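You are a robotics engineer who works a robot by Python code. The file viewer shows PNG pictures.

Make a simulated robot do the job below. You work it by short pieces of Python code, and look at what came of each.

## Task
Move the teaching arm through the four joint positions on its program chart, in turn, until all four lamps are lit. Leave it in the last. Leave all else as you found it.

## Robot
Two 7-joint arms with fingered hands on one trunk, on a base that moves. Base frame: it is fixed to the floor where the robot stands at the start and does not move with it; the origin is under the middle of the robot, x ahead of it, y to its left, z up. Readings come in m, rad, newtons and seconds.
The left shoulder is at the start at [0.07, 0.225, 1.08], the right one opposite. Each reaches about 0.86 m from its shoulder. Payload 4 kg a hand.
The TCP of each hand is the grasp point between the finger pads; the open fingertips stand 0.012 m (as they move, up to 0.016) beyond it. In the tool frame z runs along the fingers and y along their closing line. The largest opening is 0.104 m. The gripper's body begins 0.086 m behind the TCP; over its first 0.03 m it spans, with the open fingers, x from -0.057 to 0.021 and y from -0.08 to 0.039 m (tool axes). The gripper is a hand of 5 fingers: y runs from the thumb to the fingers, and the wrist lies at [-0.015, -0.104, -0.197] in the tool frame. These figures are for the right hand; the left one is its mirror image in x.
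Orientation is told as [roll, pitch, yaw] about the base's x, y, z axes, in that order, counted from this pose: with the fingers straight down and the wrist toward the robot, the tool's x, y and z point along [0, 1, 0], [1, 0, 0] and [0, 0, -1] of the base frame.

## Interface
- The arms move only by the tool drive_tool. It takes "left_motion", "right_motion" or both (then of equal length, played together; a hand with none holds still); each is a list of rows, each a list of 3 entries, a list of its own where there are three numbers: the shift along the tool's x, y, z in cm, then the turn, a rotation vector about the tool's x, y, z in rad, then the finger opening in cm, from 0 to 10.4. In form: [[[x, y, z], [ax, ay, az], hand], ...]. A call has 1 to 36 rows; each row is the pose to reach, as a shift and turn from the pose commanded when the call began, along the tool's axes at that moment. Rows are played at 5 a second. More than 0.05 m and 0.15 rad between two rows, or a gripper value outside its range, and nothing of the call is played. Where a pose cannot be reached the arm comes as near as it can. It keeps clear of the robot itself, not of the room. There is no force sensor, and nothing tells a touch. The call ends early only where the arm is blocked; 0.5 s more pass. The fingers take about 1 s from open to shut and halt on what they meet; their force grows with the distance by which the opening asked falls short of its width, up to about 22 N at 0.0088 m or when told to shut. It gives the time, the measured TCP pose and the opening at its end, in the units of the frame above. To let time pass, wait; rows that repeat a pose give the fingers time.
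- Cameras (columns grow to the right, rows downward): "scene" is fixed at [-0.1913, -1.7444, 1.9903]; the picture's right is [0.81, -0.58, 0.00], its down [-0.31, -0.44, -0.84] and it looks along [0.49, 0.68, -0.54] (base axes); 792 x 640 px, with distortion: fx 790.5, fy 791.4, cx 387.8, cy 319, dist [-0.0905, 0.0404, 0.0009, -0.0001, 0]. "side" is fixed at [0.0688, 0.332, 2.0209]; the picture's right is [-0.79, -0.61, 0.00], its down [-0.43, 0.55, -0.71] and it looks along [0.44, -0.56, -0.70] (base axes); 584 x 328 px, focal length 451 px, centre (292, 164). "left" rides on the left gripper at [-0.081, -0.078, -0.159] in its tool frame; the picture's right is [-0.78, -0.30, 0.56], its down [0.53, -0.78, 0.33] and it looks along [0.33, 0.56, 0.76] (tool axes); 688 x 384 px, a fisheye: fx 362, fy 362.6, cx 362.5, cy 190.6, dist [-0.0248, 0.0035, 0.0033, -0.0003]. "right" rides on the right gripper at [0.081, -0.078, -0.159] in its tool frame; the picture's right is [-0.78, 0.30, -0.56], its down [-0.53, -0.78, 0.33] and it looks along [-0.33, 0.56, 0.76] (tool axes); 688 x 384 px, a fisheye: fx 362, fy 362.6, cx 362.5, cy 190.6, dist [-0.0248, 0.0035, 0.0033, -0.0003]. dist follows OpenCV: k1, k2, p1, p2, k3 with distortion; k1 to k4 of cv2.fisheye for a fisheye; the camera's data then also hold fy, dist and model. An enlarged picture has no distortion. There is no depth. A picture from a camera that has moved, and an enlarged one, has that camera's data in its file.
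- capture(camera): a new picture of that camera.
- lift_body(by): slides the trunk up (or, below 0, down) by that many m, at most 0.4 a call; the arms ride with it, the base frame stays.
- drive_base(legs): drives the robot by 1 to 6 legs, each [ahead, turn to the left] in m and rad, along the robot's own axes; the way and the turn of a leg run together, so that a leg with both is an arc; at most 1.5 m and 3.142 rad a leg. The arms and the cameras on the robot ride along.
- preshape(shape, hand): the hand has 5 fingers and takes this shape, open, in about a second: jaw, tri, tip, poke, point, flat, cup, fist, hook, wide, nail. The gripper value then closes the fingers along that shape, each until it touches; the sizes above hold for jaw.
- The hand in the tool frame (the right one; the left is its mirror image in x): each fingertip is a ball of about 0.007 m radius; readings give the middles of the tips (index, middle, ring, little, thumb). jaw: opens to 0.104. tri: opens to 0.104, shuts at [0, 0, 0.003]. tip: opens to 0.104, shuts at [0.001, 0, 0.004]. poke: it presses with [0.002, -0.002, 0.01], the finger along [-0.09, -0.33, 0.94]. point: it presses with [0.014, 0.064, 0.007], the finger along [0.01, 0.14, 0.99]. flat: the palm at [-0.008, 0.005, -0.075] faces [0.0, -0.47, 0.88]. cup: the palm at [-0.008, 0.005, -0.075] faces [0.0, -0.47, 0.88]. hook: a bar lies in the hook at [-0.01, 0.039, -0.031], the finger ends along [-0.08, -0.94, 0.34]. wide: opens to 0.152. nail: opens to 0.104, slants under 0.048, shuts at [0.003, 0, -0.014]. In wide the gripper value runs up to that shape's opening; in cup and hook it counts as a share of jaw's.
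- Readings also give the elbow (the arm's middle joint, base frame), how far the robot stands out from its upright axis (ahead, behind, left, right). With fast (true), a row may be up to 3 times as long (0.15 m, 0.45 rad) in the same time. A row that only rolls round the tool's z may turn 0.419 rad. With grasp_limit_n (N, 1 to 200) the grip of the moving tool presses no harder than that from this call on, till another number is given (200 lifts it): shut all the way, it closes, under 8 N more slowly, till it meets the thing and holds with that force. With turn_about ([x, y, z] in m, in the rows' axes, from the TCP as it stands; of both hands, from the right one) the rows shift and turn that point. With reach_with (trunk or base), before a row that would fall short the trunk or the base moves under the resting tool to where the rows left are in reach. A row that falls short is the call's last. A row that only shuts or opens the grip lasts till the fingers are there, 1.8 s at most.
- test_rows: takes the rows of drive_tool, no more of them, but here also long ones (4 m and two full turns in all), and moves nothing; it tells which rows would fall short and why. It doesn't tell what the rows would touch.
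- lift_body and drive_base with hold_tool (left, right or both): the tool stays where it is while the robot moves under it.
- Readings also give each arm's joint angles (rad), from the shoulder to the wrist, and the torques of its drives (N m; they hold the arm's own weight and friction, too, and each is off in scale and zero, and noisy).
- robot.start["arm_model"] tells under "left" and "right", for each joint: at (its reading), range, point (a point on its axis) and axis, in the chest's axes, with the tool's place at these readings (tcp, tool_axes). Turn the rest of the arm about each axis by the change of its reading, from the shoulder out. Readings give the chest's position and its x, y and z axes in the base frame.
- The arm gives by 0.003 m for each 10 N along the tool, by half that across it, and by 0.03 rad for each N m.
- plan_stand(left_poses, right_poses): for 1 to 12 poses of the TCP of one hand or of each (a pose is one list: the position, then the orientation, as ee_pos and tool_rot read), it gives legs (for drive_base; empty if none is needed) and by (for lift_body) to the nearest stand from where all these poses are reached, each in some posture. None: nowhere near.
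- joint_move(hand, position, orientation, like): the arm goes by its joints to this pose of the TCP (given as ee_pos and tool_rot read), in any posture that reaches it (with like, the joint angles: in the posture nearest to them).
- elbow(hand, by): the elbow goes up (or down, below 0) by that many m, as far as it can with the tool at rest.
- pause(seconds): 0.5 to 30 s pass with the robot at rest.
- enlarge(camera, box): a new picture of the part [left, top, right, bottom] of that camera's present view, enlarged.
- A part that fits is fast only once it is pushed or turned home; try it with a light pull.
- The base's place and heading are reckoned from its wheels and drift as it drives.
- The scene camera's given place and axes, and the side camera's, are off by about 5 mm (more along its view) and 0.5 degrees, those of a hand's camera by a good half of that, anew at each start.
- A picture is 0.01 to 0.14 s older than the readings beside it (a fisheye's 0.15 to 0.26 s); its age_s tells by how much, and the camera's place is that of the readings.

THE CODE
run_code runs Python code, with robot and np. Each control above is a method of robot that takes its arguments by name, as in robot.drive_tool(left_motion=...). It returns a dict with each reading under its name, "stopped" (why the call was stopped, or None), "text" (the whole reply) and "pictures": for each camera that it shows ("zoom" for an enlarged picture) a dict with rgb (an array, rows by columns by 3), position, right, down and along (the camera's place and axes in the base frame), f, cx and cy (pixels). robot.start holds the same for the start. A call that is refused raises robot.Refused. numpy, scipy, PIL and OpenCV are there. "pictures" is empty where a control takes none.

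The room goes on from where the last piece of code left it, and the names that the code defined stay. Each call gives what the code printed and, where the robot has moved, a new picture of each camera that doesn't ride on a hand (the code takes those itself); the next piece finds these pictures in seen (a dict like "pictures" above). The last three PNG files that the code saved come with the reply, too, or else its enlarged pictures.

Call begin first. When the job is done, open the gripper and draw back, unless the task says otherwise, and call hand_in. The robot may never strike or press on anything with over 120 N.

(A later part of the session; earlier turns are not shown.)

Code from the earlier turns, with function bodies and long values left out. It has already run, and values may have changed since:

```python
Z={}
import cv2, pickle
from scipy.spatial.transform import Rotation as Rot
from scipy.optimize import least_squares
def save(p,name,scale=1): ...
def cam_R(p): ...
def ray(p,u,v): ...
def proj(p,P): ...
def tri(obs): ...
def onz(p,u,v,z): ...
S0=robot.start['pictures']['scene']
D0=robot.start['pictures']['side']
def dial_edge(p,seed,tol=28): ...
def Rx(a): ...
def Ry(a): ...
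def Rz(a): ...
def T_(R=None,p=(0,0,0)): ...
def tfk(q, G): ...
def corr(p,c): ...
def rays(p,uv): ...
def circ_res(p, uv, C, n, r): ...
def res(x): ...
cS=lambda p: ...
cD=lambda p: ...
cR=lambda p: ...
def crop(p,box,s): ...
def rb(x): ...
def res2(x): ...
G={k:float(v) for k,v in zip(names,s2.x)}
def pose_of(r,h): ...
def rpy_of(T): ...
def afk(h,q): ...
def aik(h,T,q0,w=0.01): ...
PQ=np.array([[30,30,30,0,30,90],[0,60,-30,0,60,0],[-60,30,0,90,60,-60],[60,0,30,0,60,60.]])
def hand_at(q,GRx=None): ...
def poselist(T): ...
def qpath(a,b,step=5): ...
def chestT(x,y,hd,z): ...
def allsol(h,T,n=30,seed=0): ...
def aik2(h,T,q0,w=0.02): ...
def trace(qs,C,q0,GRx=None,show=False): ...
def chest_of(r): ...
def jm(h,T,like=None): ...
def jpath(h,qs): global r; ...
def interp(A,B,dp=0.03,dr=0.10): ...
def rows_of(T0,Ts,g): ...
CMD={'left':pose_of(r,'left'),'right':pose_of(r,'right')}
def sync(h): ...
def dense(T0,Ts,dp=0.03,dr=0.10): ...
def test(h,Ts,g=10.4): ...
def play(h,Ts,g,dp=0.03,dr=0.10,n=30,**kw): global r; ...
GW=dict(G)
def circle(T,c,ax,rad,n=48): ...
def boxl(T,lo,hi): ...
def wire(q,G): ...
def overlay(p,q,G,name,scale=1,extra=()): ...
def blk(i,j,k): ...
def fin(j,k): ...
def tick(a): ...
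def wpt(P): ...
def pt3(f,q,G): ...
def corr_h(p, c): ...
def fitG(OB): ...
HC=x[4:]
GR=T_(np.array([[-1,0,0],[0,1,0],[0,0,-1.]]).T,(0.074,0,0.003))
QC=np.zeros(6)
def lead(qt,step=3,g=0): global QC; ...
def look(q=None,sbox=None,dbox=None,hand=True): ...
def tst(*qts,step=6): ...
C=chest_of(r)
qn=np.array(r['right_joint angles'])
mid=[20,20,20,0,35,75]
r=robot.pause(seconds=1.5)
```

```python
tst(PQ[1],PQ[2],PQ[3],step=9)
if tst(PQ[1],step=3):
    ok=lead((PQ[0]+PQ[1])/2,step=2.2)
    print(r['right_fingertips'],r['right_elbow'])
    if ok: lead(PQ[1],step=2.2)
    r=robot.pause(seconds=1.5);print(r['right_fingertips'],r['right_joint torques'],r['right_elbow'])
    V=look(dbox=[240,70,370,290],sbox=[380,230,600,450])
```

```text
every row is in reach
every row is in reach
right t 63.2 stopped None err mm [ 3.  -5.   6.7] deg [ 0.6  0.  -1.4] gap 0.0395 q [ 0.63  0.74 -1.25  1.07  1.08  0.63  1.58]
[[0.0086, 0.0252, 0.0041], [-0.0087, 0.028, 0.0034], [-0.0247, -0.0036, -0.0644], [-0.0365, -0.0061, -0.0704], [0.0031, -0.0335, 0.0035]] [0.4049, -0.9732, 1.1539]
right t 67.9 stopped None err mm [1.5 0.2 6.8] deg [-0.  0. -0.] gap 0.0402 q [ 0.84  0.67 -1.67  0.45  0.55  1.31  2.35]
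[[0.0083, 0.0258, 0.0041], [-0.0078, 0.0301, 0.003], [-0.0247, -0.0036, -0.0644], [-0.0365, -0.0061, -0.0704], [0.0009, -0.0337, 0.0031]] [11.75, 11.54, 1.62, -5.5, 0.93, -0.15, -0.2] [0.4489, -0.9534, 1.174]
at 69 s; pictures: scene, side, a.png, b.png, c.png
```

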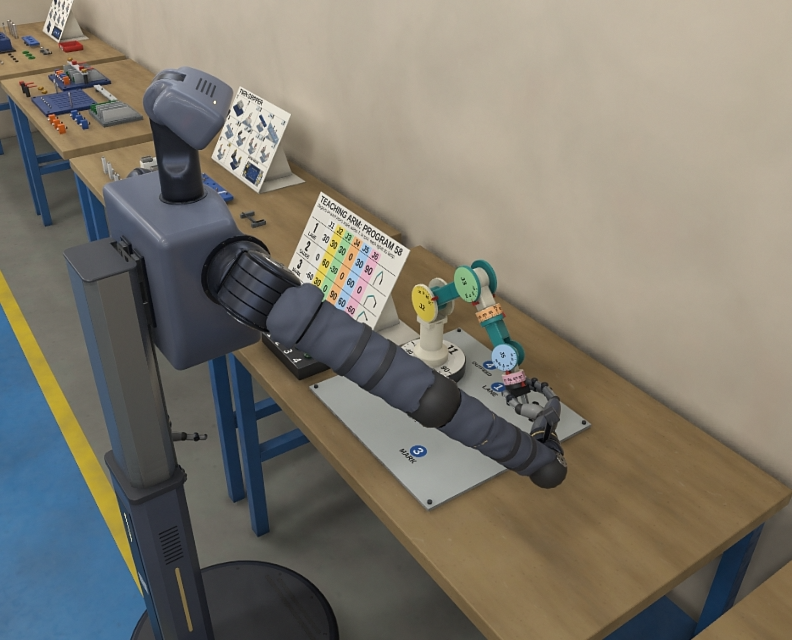

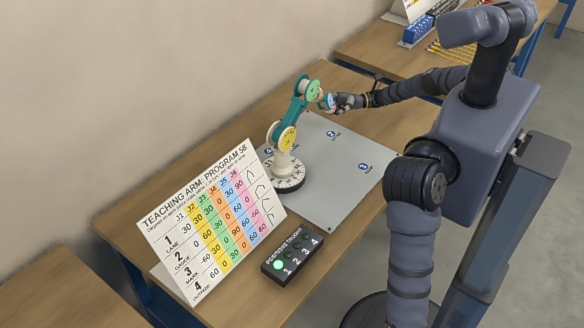

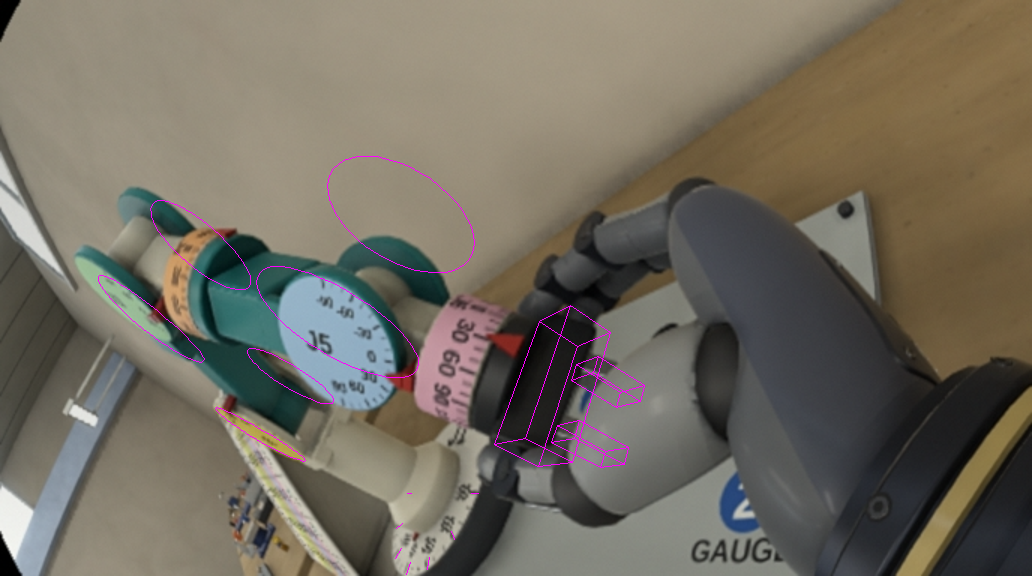

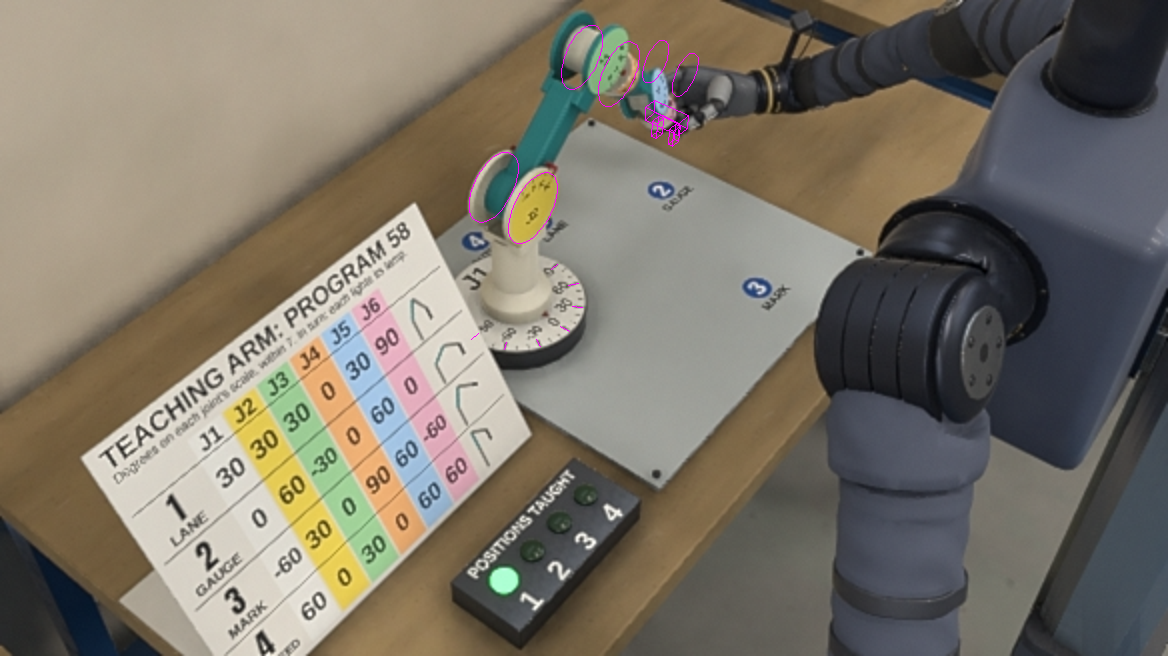

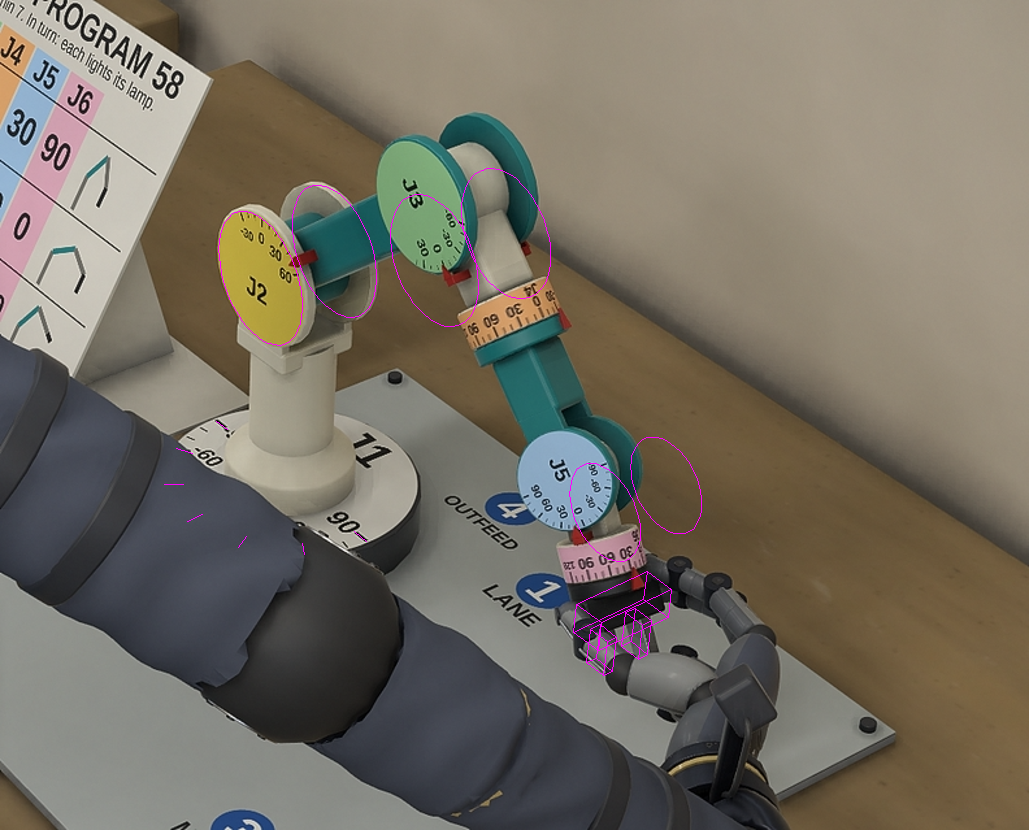

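```python
def loc(link,obs):
    def f(x):
        return np.concatenate([(proj(p,pt3((link,x),[0]*6,g))[0]-[u,v])*np.linalg.norm(pt3((link,x),[0]*6,g)-p['position'])/p['f']*1000 for p,g,u,v in obs])
    s=least_squares(f,np.zeros(3));print(link,s.x,s.fun.round(1));return (link,tuple(s.x))
s1=cS(Z['s1']);h3=corr_h(Z['h3'],HC);h4=corr_h(Z['h4'],HC)
PT={2:loc(1,[(s1,GW,104,546),(cR(Z['r1']),GW,821/1.5,266/1.5)]),
3:loc(2,[(s1,GW,173,256),(cR(Z['r2']),GW,289/1.5,298/1.5),(h4,G,244/1.4,325/1.4)]),
4:loc(3,[(s1,GW,318,213),(h4,G,627/1.4,298/1.4)]),
5:loc(4,[(s1,GW,464,429),(cR(Z['r2']),GW,502/1.5,630/1.5),(h3,G,64/1.4,489/1.4)]),
6:loc(5,[(s1,GW,582,378),(h3,G,494/1.4,371/1.4)])}
A=robot.enlarge(camera='scene',box=[440,255,590,405])['pictures']['zoom']
B=robot.enlarge(camera='right',box=[90,120,390,330])['pictures']['zoom']
Cc=robot.enlarge(camera='side',box=[270,65,367,130])['pictures']['zoom']
save(A,'a.png',1.4);save(B,'b.png',1.5);save(Cc,'c.png',1.8)
```

```text
1 [ 0.0004 -0.0308  0.0396] [-0.   0.2  0.1 -0.1]
2 [ 0.0339 -0.0285  0.0002] [-0.4 -1.  -0.1  0.5  0.1 -0.1]
3 [0.0799 0.0014 0.0271] [-0.1 -0.   0.  -0. ]
4 [ 0.0246 -0.0249  0.0003] [-0.4 -0.9 -0.3  0.3  0.4  0.1]
5 [0.0543 0.0003 0.0247] [-0.1  0.   0.1 -0.1]
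at 69 s; pictures: a.png, b.png, c.png
```

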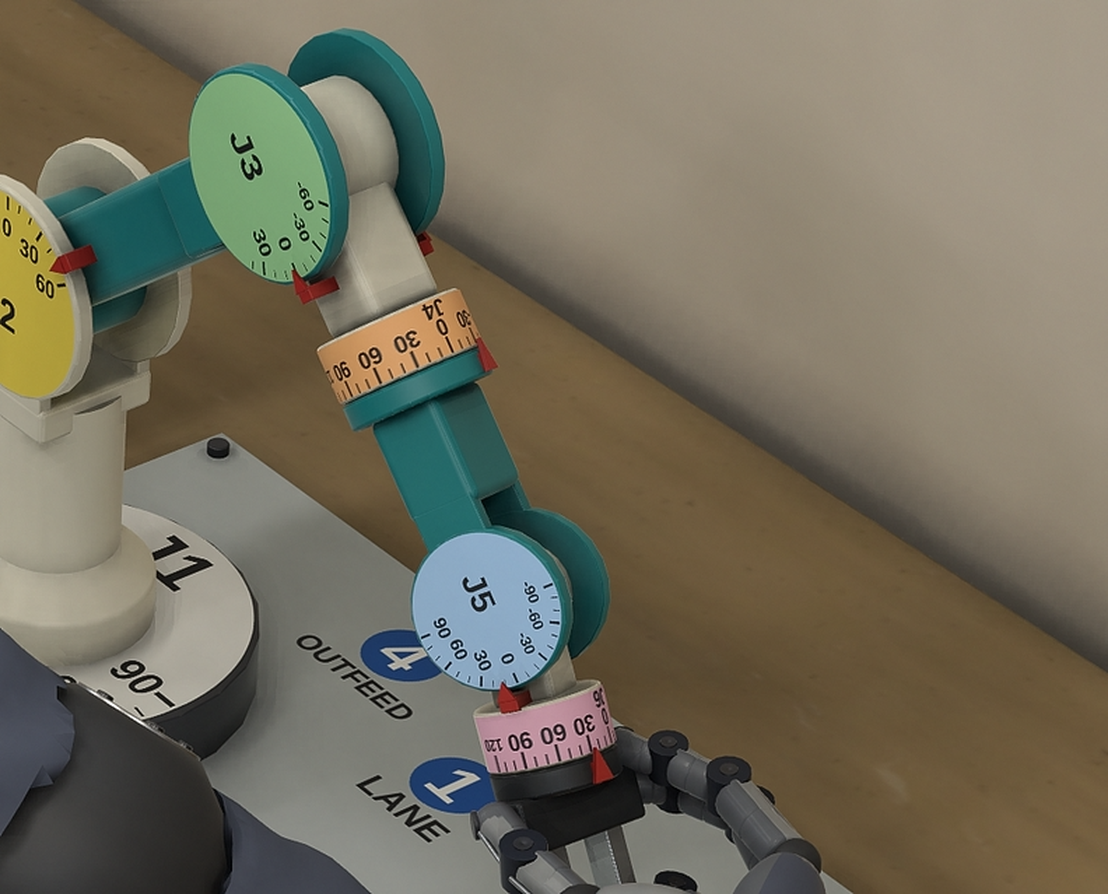

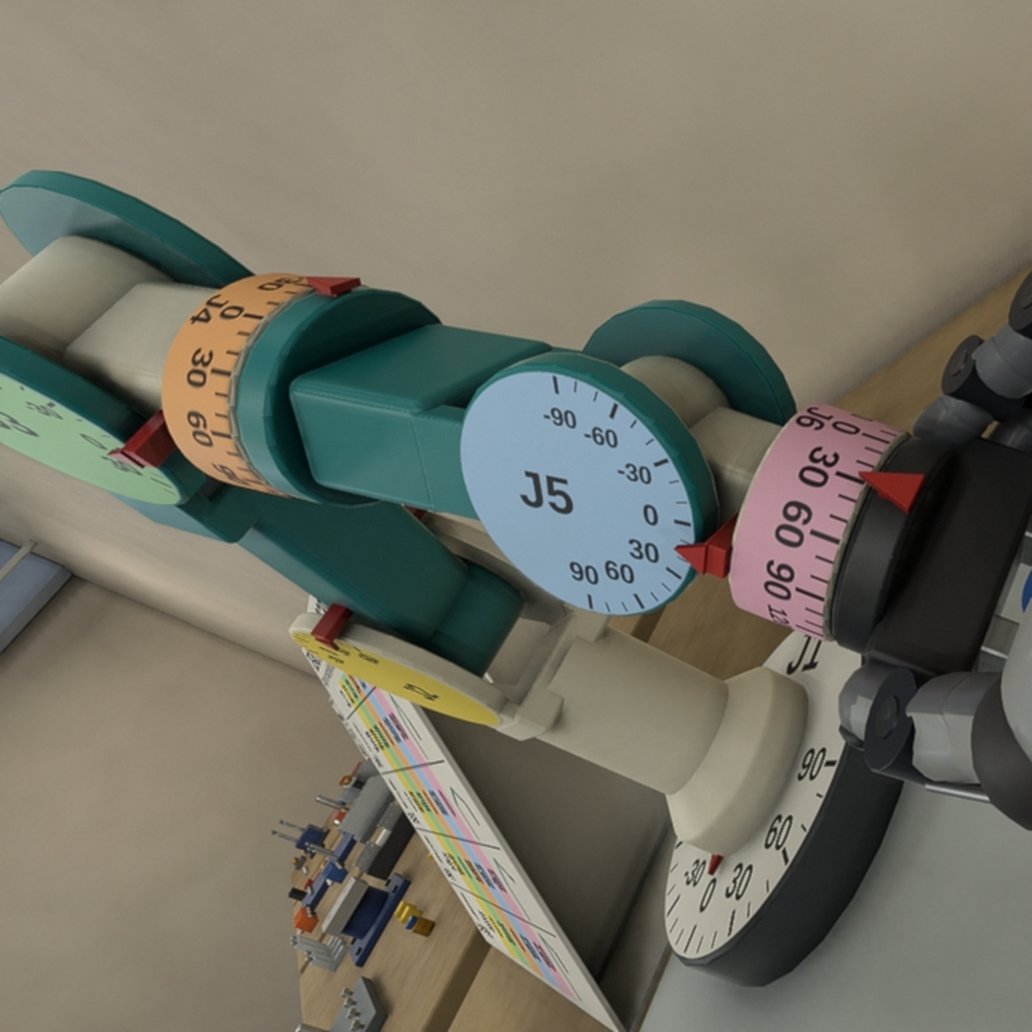

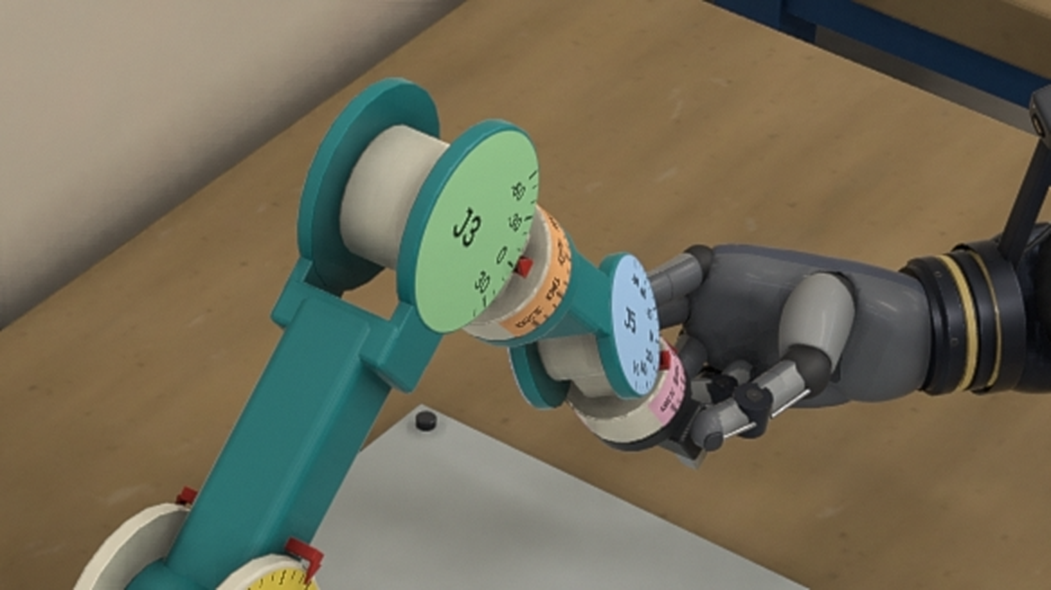

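```python
PT[2]=(1,(0,-0.0308,0.0396));PT[3]=(2,(0.0339,-0.0285,0));PT[4]=(3,(0.080,0,0.0275));PT[5]=(4,(0.0246,-0.0249,0));PT[6]=(5,(0.0543,0,0.0247))
def fitq(q0,ptsW=(),ptsH=(),dials=(),free=False):
    # ptsW: fixed cameras (pic,feature,u,v); ptsH: hand camera; dials: (pic,g,joint,side,hull)
    def f(x):
        q=x[:6];g=dict(G)
        if free: g.update(bx=G['bx']+x[6],by=G['by']+x[7],z2=G['z2']+x[8])
        o=[(q-q0)/60]
        for L,gg,sg in ((ptsW,GW,0.001),(ptsH,g,0.001 if free else 0.002)):
            for p,ft,u,v in L:
                P=pt3(ft,q,gg);o.append((proj(p,P)[0]-[u,v])*np.linalg.norm(P-p['position'])/p['f']/sg)
        for p,fixed,j,sd,h in dials:
            gg=GW if fixed else g;T=tfk(q,gg)[{2:0,3:2,5:4}[j]]
            o.append(circ_res(p,h,T[:3,3]+sd*gg['w%d'%j]*T[:3,1],T[:3,1],gg['r%d'%j]-0.5*np.linalg.norm(T[:3,3]-p['position'])/p['f'])/0.0007/np.sqrt(len(h)/8))
        if free:o.append(x[6:]/0.004)
        return np.concatenate(o)
    s=least_squares(f,np.r_[q0,np.zeros(3 if free else 0)],loss='soft_l1',x_scale=[1]*6+[0.003]*(3 if free else 0))
    print('q',s.x[:6].round(1),'shift',s.x[6:],'rms',np.sqrt((s.fun**2).mean()).round(2),s.fun[6:6+2*(len(ptsW)+len(ptsH))].round(1));return s.x[:6]
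a=cS(A);b=corr_h(B,HC);c=cD(Cc)
qm=fitq(np.array([0,45,-3,-30,10,25.]),
 [(a,PT[k],u/1.4,v/1.4) for k,u,v in [(2,50,268),(3,294,270),(4,478,337),(5,504,682),(6,595,749)]],
 [(b,PT[k],u/1.5,v/1.5) for k,u,v in [(4,306,281),(5,675,550),(6,860,476),(3,111,450)]],
 [(a,1,3,-1,dial_edge(A,(170,70),14)),(a,1,5,-1,dial_edge(A,(320,410),14)),(c,1,3,-1,dial_edge(Cc,(270,95),14)),(b,0,5,-1,dial_edge(B,(340,290),14))],free=True)
D=np.linalg.inv(tfk(qm,G)[5])@pose_of(r,'right');print(D,np.degrees(Rot.from_matrix(GR[:3,:3].T@D[:3,:3]).as_rotvec()))
overlay(a,qm,GW,'a.png',1.2);overlay(b,qm,G,'b.png',1.2)
```

```text
q [  1.1  50.1  -3.3 -29.   11.9  24.2] shift [0.0003 0.0006 0.0006] rms 0.3 [ 0.   1.  -0.9 -0.6 -2.1 -1.  -1.7 -0.1 -0.4 -0.7 -0.9  1.1 -0.8 -0.1
 -0.3 -0.3 -0.5  0.4]
[[-0.8373 -0.0864 -0.5399  0.0744]
 [-0.1205  0.9923  0.028   0.001 ]
 [ 0.5333  0.0885 -0.8413  0.0061]
 [ 0.      0.      0.      1.    ]] [-3.5364 32.5491 -6.2767]
at 69 s; pictures: a.png, b.png
```

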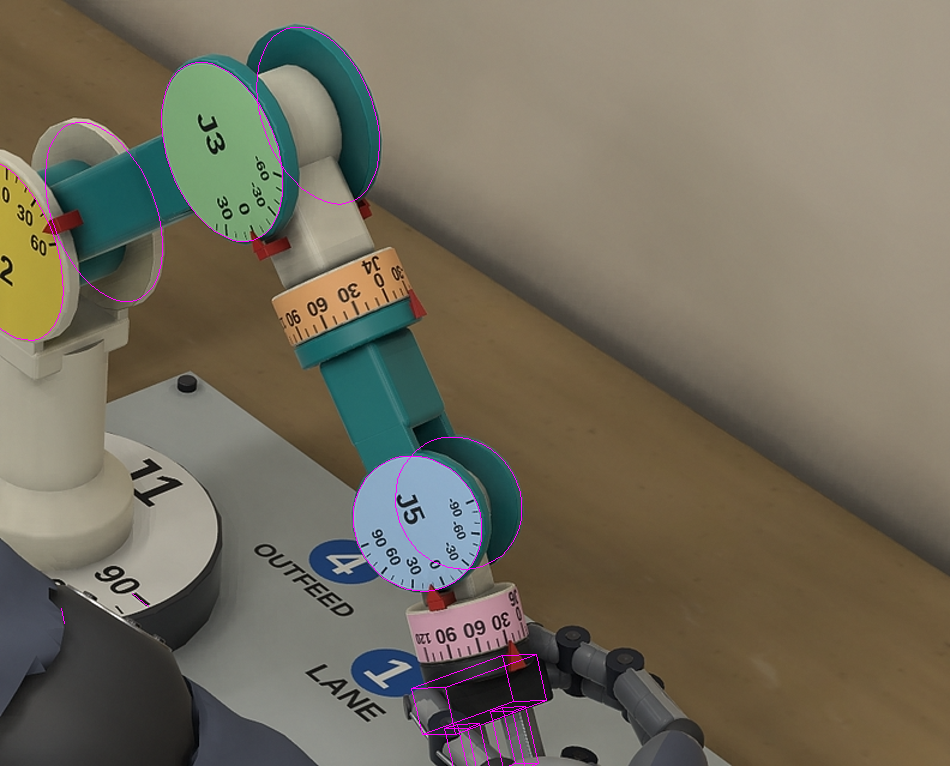

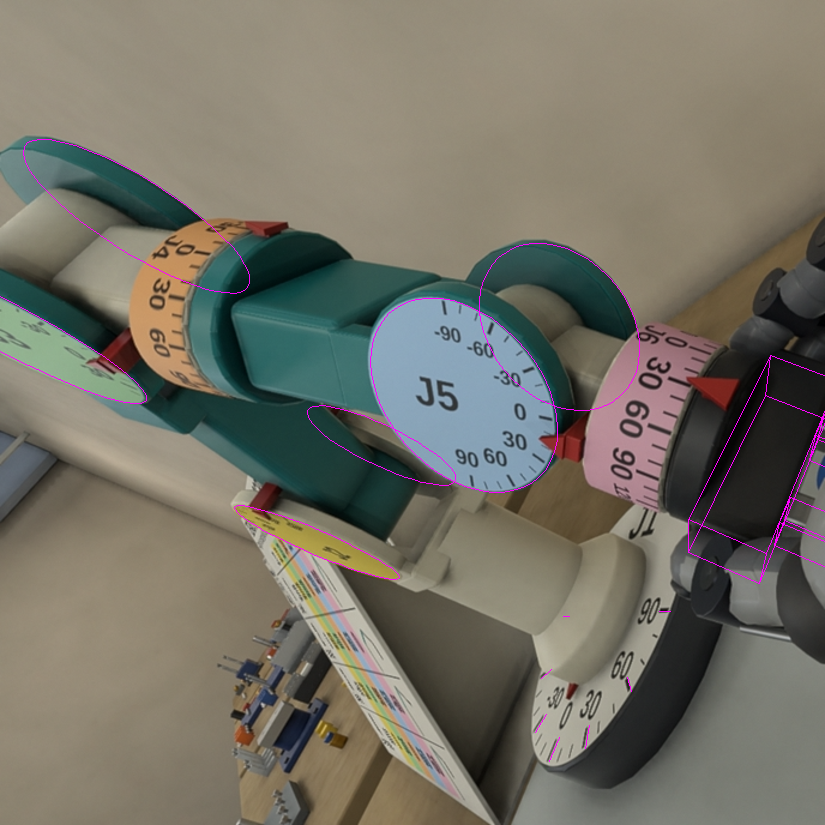

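```python
def grip(beta,x=0.074,z=0.003): return T_(np.array([[-1,0,0],[0,1,0],[0,0,-1.]]).T,(x,0,z))@T_(Ry(beta))
def relax(g=0):
    global r
    r=robot.pause(seconds=0.5);play('right',[pose_of(r,'right')],g)
QC=qm.copy();GR=grip(-20,0.075,0.003)
tst([1,50,-3,-29,60,24],[1,50,-3,0,60,0],step=4)
relax();print(r['right_joint torques'])
play('right',[CMD['right']],7.6);r=robot.pause(seconds=0.7);print(r['right_fingertips'],r['right_joint torques'])
H=robot.capture(camera='right')['pictures']['right'];overlay(corr_h(H,HC),qm,G,'a.png',1.5)
play('right',[hand_at(QC)],7.6,dr=0.08)
r=robot.pause(seconds=0.5)
H=robot.capture(camera='right')['pictures']['right'];overlay(corr_h(H,HC),qm,G,'b.png',1.5)
overlay(cS(robot.enlarge(camera='scene',box=[440,255,590,425])['pictures']['zoom']),qm,GW,'c.png',1.2)
```

```text
every row is in reach
right t 70.4 stopped None err mm [0.8 1.1 1.1] deg [-0.5 -0.1  0.4] gap 0.0394 q [ 0.84  0.7  -1.66  0.52  0.55  1.27  2.34]
[13.25, 7.21, 2.1, -1.47, 0.61, 0.44, -0.36]
right t 71.9 stopped None err mm [0.6 0.7 1.6] deg [-0.1  0.1 -0.1] gap 0.0764 q [ 0.84  0.69 -1.66  0.5   0.55  1.28  2.34]
[[0.0091, 0.0448, 0.0039], [-0.0081, 0.0461, 0.0039], [-0.0247, -0.007, -0.0556], [-0.0371, -0.0079, -0.0619], [0.0002, -0.0452, 0.0033]] [14.66, 6.26, 2.47, -1.07, 1.03, 0.65, -0.11]
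right t 75.4 stopped None err mm [-0.5  0.2 -0.5] deg [-0.   0.4  0.1] gap 0.0758 q [ 1.56  0.95 -2.32  1.32 -0.07  0.35  2.56]
at 76 s; pictures: scene, side, a.png, b.png, c.png
```

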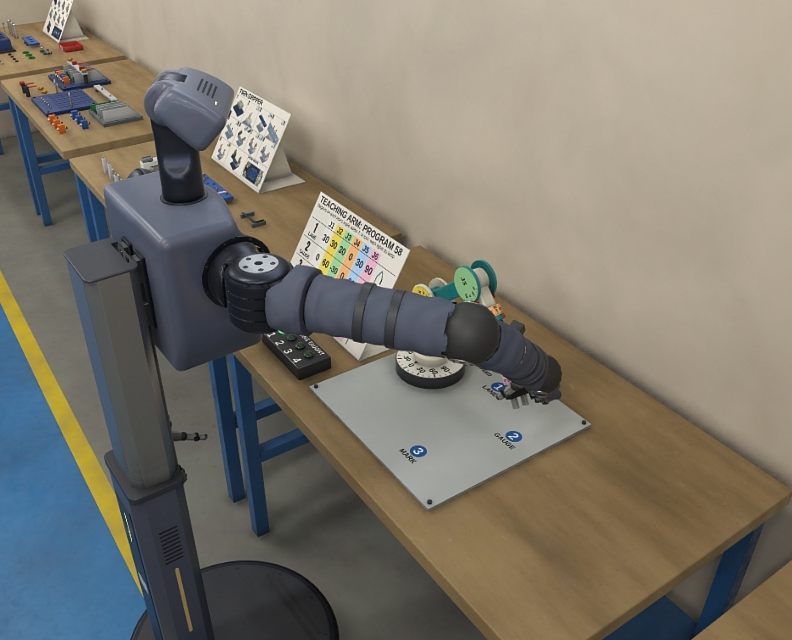

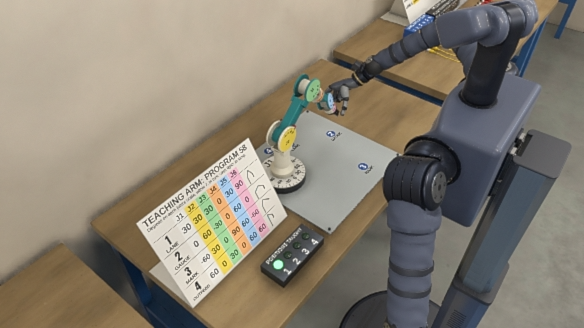

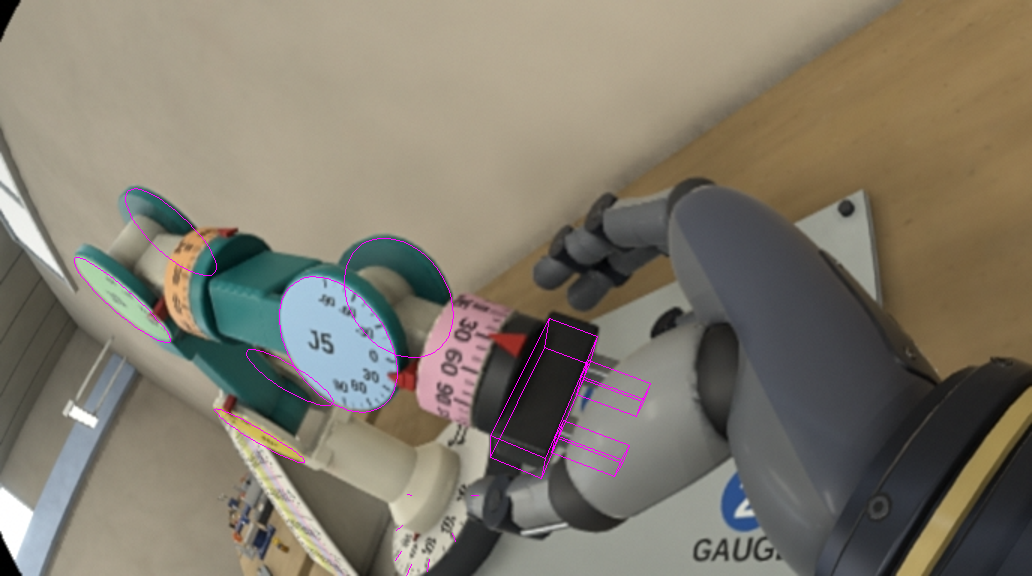

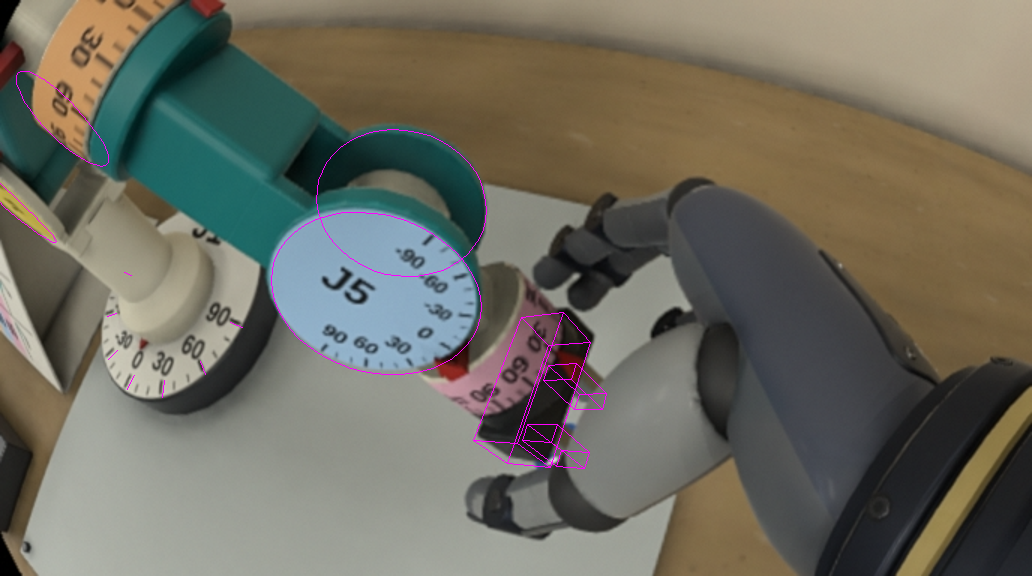

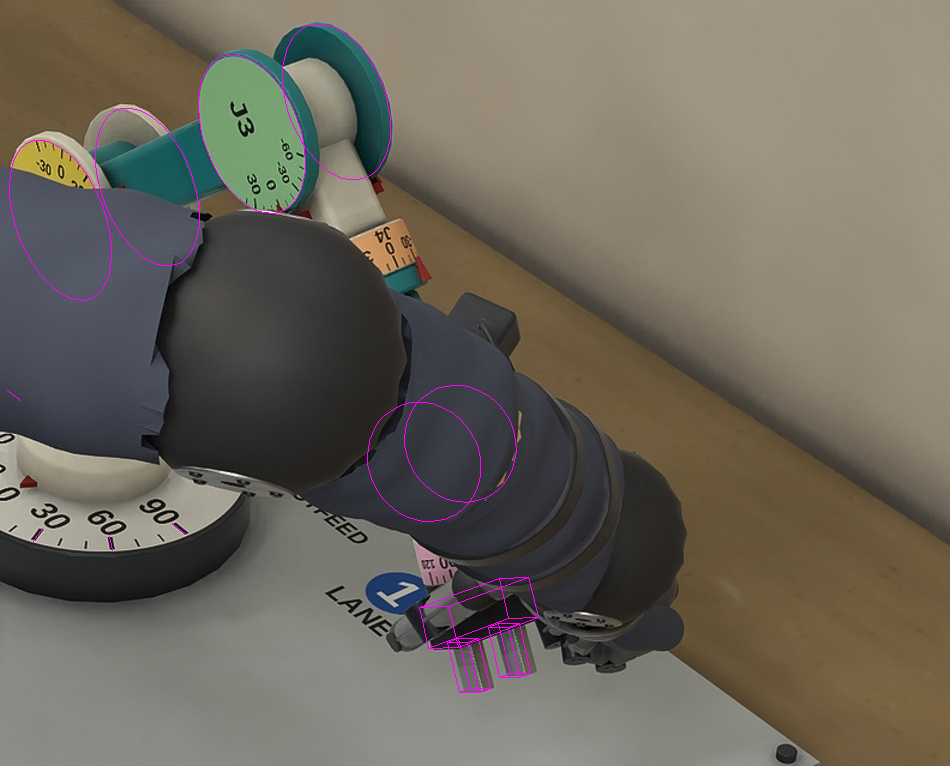

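```python
def close():
    global r
    play('right',[CMD['right']],6.0);play('right',[CMD['right']],0);r=robot.pause(seconds=0.7);print('tips',r['right_fingertips'],r['right_finger_gap'])
close()
qa_=QC.copy();qa_[4]=61
if tst(qa_,[1,50,-3,0,61,0],step=3):
    lead(qa_,step=2.5) and lead([1.1,50.1,-3.3,0,61,-1],step=2)
    r=robot.pause(seconds=0.7);print(r['right_fingertips'],r['right_joint torques'])
    V=look(dbox=[265,65,365,140],sbox=[440,255,590,425])
```

```text
right t 77.2 stopped None err mm [-0.5  0.4 -0.8] deg [-0.1  0.4  0.1] gap 0.0596 q [ 1.56  0.95 -2.32  1.31 -0.07  0.35  2.56]
right t 78.5 stopped None err mm [-0.7  0.5 -0.6] deg [-0.1  0.4  0.1] gap 0.0458 q [ 1.56  0.95 -2.32  1.32 -0.07  0.35  2.56]
tips [[0.0089, 0.0324, 0.0035], [-0.0093, 0.0324, 0.0044], [-0.0246, -0.0064, -0.0651], [-0.0369, -0.0063, -0.0699], [-0.0008, -0.0314, 0.0025]] 0.0455
every row is in reach
right t 84.3 stopped None err mm [-0.2  0.3  1.2] deg [-0.1  0.3 -0.2] gap 0.0446 q [ 1.1   0.94 -1.94  1.18  0.44  0.68  2.62]
right t 87.7 stopped None err mm [-0.5  0.6  0.3] deg [0.1 0.  0.8] gap 0.0448 q [ 0.86  0.67 -1.69  0.66  0.54  1.12  2.25]
[[0.0089, 0.0324, 0.0035], [-0.0086, 0.031, 0.0041], [-0.0265, -0.0047, -0.0646], [-0.0369, -0.0063, -0.0699], [0.0006, -0.0315, 0.0034]] [15.93, 5.47, 3.3, -0.13, 1.1, 1.08, -0.28]
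at 88 s; pictures: scene, side, a.png, b.png, c.png
```

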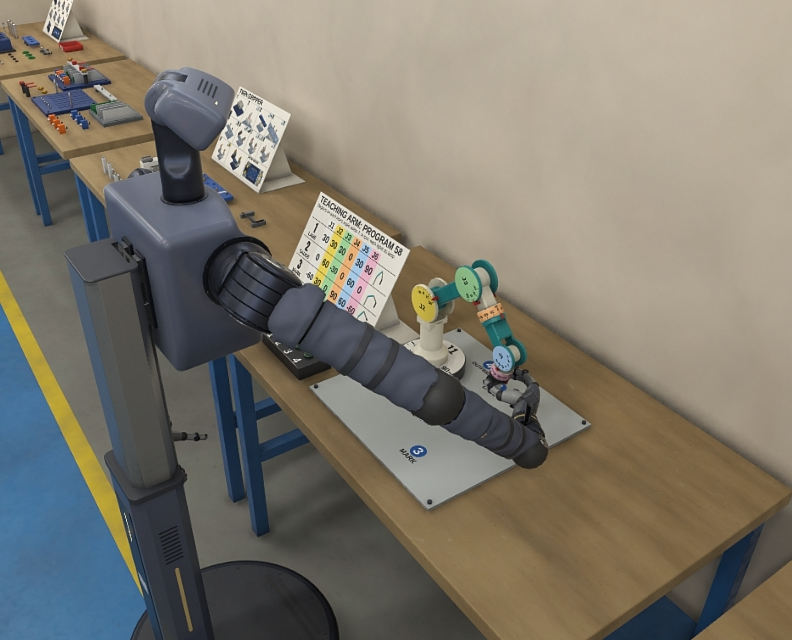

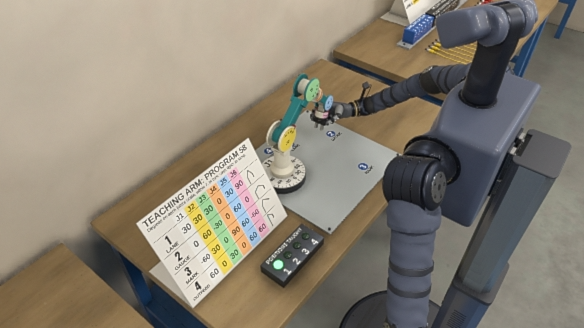

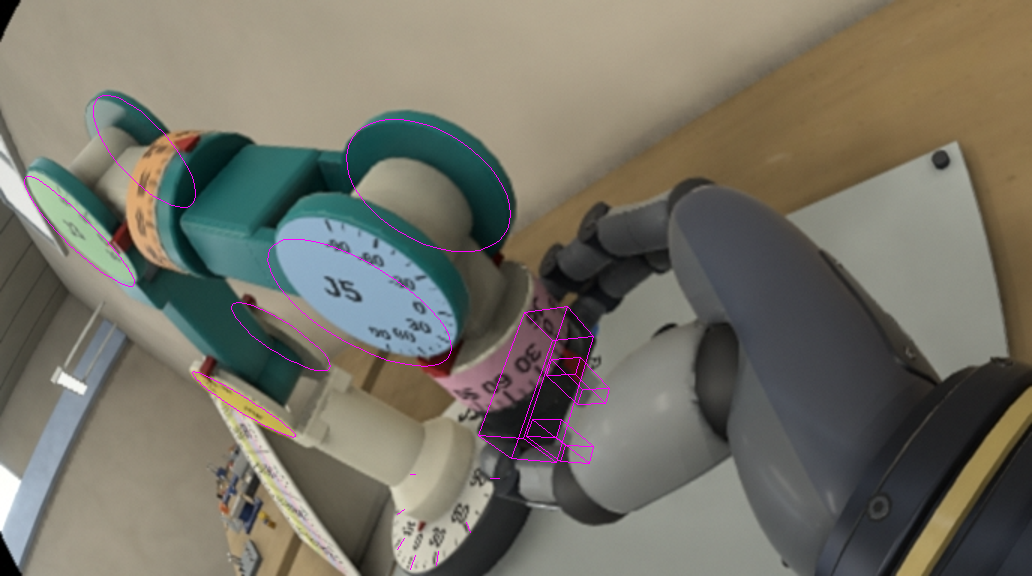

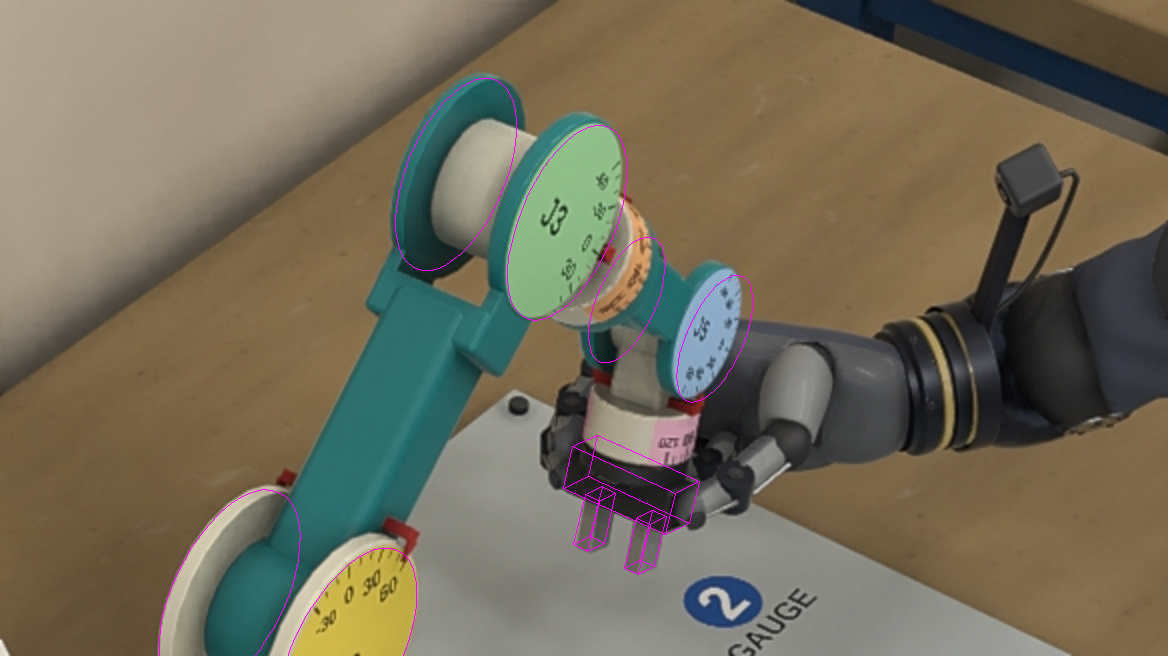

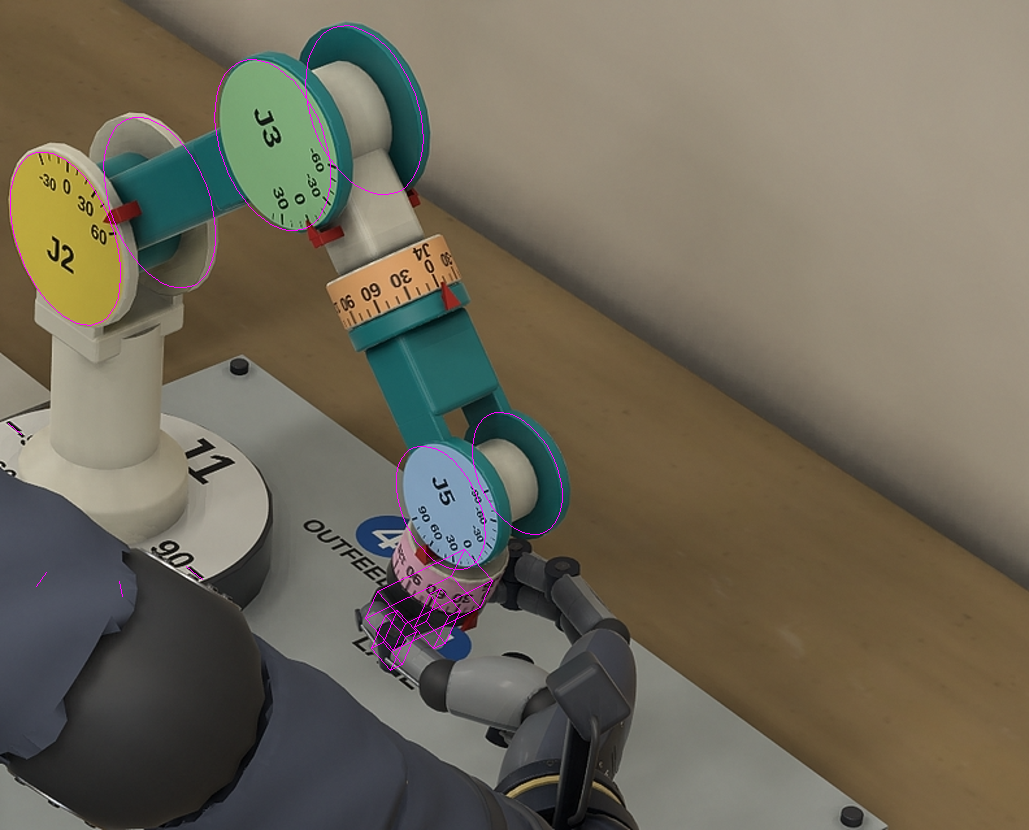

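```python
HUE={2:(20,34,110,90),3:(42,72,45,80),5:(96,114,35,95)}
def auto_dial(p,q,g,j):
    T=tfk(q,g)[{2:0,3:2,5:4}[j]];out=[]
    hsv=cv2.cvtColor(cv2.GaussianBlur(p['rgb'],(3,3),0),cv2.COLOR_RGB2HSV);h0,h1,s0,v0=HUE[j]
    m=((hsv[...,0]>=h0)&(hsv[...,0]<=h1)&(hsv[...,1]>=s0)&(hsv[...,2]>=v0)).astype(np.uint8)
    m=cv2.morphologyEx(m,cv2.MORPH_OPEN,np.ones((3,3),np.uint8));n,l=cv2.connectedComponents(m)
    for sd in (-1,1):
        c=T[:3,3]+sd*g['w%d'%j]*T[:3,1];v=p['position']-c
        if sd*T[:3,1]@v/np.linalg.norm(v)<0.2 or -v@p['along']<0.03: continue
        uv=proj(p,circle(T,(0,sd*g['w%d'%j],0),1,g['r%d'%j]));pm=np.zeros_like(m);cv2.fillPoly(pm,[uv.round().astype(np.int32)],1)
        ll=l[pm>0];ll=ll[ll>0]
        if len(ll)<0.3*cv2.contourArea(uv.astype(np.float32)) or len(ll)<200: continue
        k=np.bincount(ll).argmax();cs,_=cv2.findContours((l==k).astype(np.uint8),cv2.RETR_EXTERNAL,cv2.CHAIN_APPROX_NONE)
        h=cv2.convexHull(max(cs,key=len))[:,0,:].astype(float)
        H_,W_=m.shape;h=h[(h[:,0]>2)&(h[:,1]>2)&(h[:,0]<W_-3)&(h[:,1]<H_-3)]
        if len(h)>8: out.append((sd,h))
    return out
PDIR={2:(0,0,-1),3:(-1,0,0),4:(-1,0,0),5:(-1,0,0),6:(-1,0,0)}
def auto_tip(p,q,g,j,rad=0.008):
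    rgb=p['rgb'].astype(float);m=((rgb[...,0]>1.9*rgb[...,1])&(rgb[...,0]>1.9*rgb[...,2])&(rgb[...,0]>60)).astype(np.uint8)
    m=cv2.morphologyEx(m,cv2.MORPH_OPEN,np.ones((2,2),np.uint8));n,l=cv2.connectedComponents(m);out=[]
    for sd in ((-1,1) if j in (2,3,5) else (-1,)):
        lk,x=PT[j];x=np.array(x)*[1,-sd,1];T=tfk(q,g)[lk];P=T[:3,:3]@x+T[:3,3];v=p['position']-P;dist=np.linalg.norm(v)
        nrm=sd*T[:3,1] if j in (2,3,5) else T[:3,2]
        if nrm@v/dist<0.3 or -v@p['along']<0.03: continue
        a,b=proj(p,[P,P+0.003*T[:3,:3]@PDIR[j]]);d=b-a
        if np.linalg.norm(d)<0.55*0.003*p['f']/dist: continue
        d/=np.linalg.norm(d);vv,uu=np.nonzero(m)
        if len(uu)==0: continue
        dd=np.hypot(uu-a[0],vv-a[1]);i=dd.argmin()
        if dd[i]>rad*p['f']/dist: continue
        vv,uu=np.nonzero(l==l[vv[i],uu[i]]);s_=uu*d[0]+vv*d[1];k=s_>s_.max()-1.0
        u,v=uu[k].mean()+d[0],vv[k].mean()+d[1]
        if 3<u<m.shape[1]-4 and 3<v<m.shape[0]-4: out.append(((lk,tuple(x)),u,v))
    return out
def bbox(p,P,mg):
    uv=proj(p,P);H_,W_=p['rgb'].shape[:2]
    return [int(max(0,uv[:,0].min()-mg)),int(max(0,uv[:,1].min()-mg)),int(min(W_,uv[:,0].max()+mg)),int(min(H_,uv[:,1].max()+mg))]
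def measure(q0,hand=True,show=True):
    global MP
    F=tfk(q0,GW);P=np.array([F[0][:3,3],F[2][:3,3],F[4][:3,3],(F[5]@[0.11,0,0,1])[:3]])
    MP=[(cS(robot.enlarge(camera='scene',box=bbox(cS(S0),P,24))['pictures']['zoom']),1),(cD(robot.enlarge(camera='side',box=bbox(cD(D0),P,18))['pictures']['zoom']),1)]
    if hand:
        H=corr_h(robot.capture(camera='right')['pictures']['right'],HC);F=tfk(q0,G)
        P=np.array([(F[3]@[0.08,0,0,1])[:3],F[4][:3,3],(F[5]@[0.07,0,0,1])[:3]]);bb=bbox(H,P,55)
        if bb[2]-bb[0]>40 and bb[3]-bb[1]>40: MP.append((corr_h(robot.enlarge(camera='right',box=bb)['pictures']['zoom'],HC),0))
    q=np.array(q0,float)
    for it in range(2):
        pw=[];ph=[];dl=[]
        for p,fx in MP:
            g=GW if fx else G
            for j in (2,3,5): dl+=[(p,fx,j,sd,h) for sd,h in auto_dial(p,q,g,j)]
            for j in (2,3,4,5,6): (pw if fx else ph).extend([(p,f_,u,v) for f_,u,v in auto_tip(p,q,g,j)])
        q=fitq(q,pw,ph,dl,free=True)
    print('tips',[f[0]+1 for _,f,_,_ in pw],[f[0]+1 for _,f,_,_ in ph],'dials',[(d[1],d[2]) for d in dl])
    if show:
        for (p,fx),nm in zip(MP,'abc'):
            g=GW if fx else G
            ex=[np.array([pt3(PT[j],q,g),pt3((PT[j][0],tuple(np.array(PT[j][1])-0.008*np.array(PDIR[j]))),q,g)]) for j in PT]
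            overlay(p,q,g,nm+'.png',1.4 if p['rgb'].shape[0]>400 else 1.8,ex)
    return q
qm=measure([1.5,50,-3.3,-6,60,0])
```

```text
q [ 2.2 50.3 -3.  -3.8 59.1  9.5] shift [-0.0005 -0.0001  0.0009] rms 0.42 [-1.4 -1.2 -2.  -1.8  0.2 -0.   0.3 -0.1 -1.4  1.9 -0.6 -2.2 -0.6  1.6
 -0.4 -0.2 -0.1  0.3]
q [ 2.2 50.3 -3.  -3.8 59.1  9.5] shift [-0.0005 -0.0001  0.0009] rms 0.42 [-0.5 -0.1 -1.4 -1.2 -2.  -1.8  0.3 -0.   0.3 -0.1 -1.4  1.9 -0.6 -2.2
 -0.6  1.6 -0.4 -0.2 -0.1  0.3]
tips [2, 3, 4, 5, 6, 2, 5] [4, 5, 6] dials [(1, 2), (1, 3), (1, 5), (1, 2), (1, 3), (1, 5), (0, 5)]
at 88 s; pictures: a.png, b.png, c.png
```

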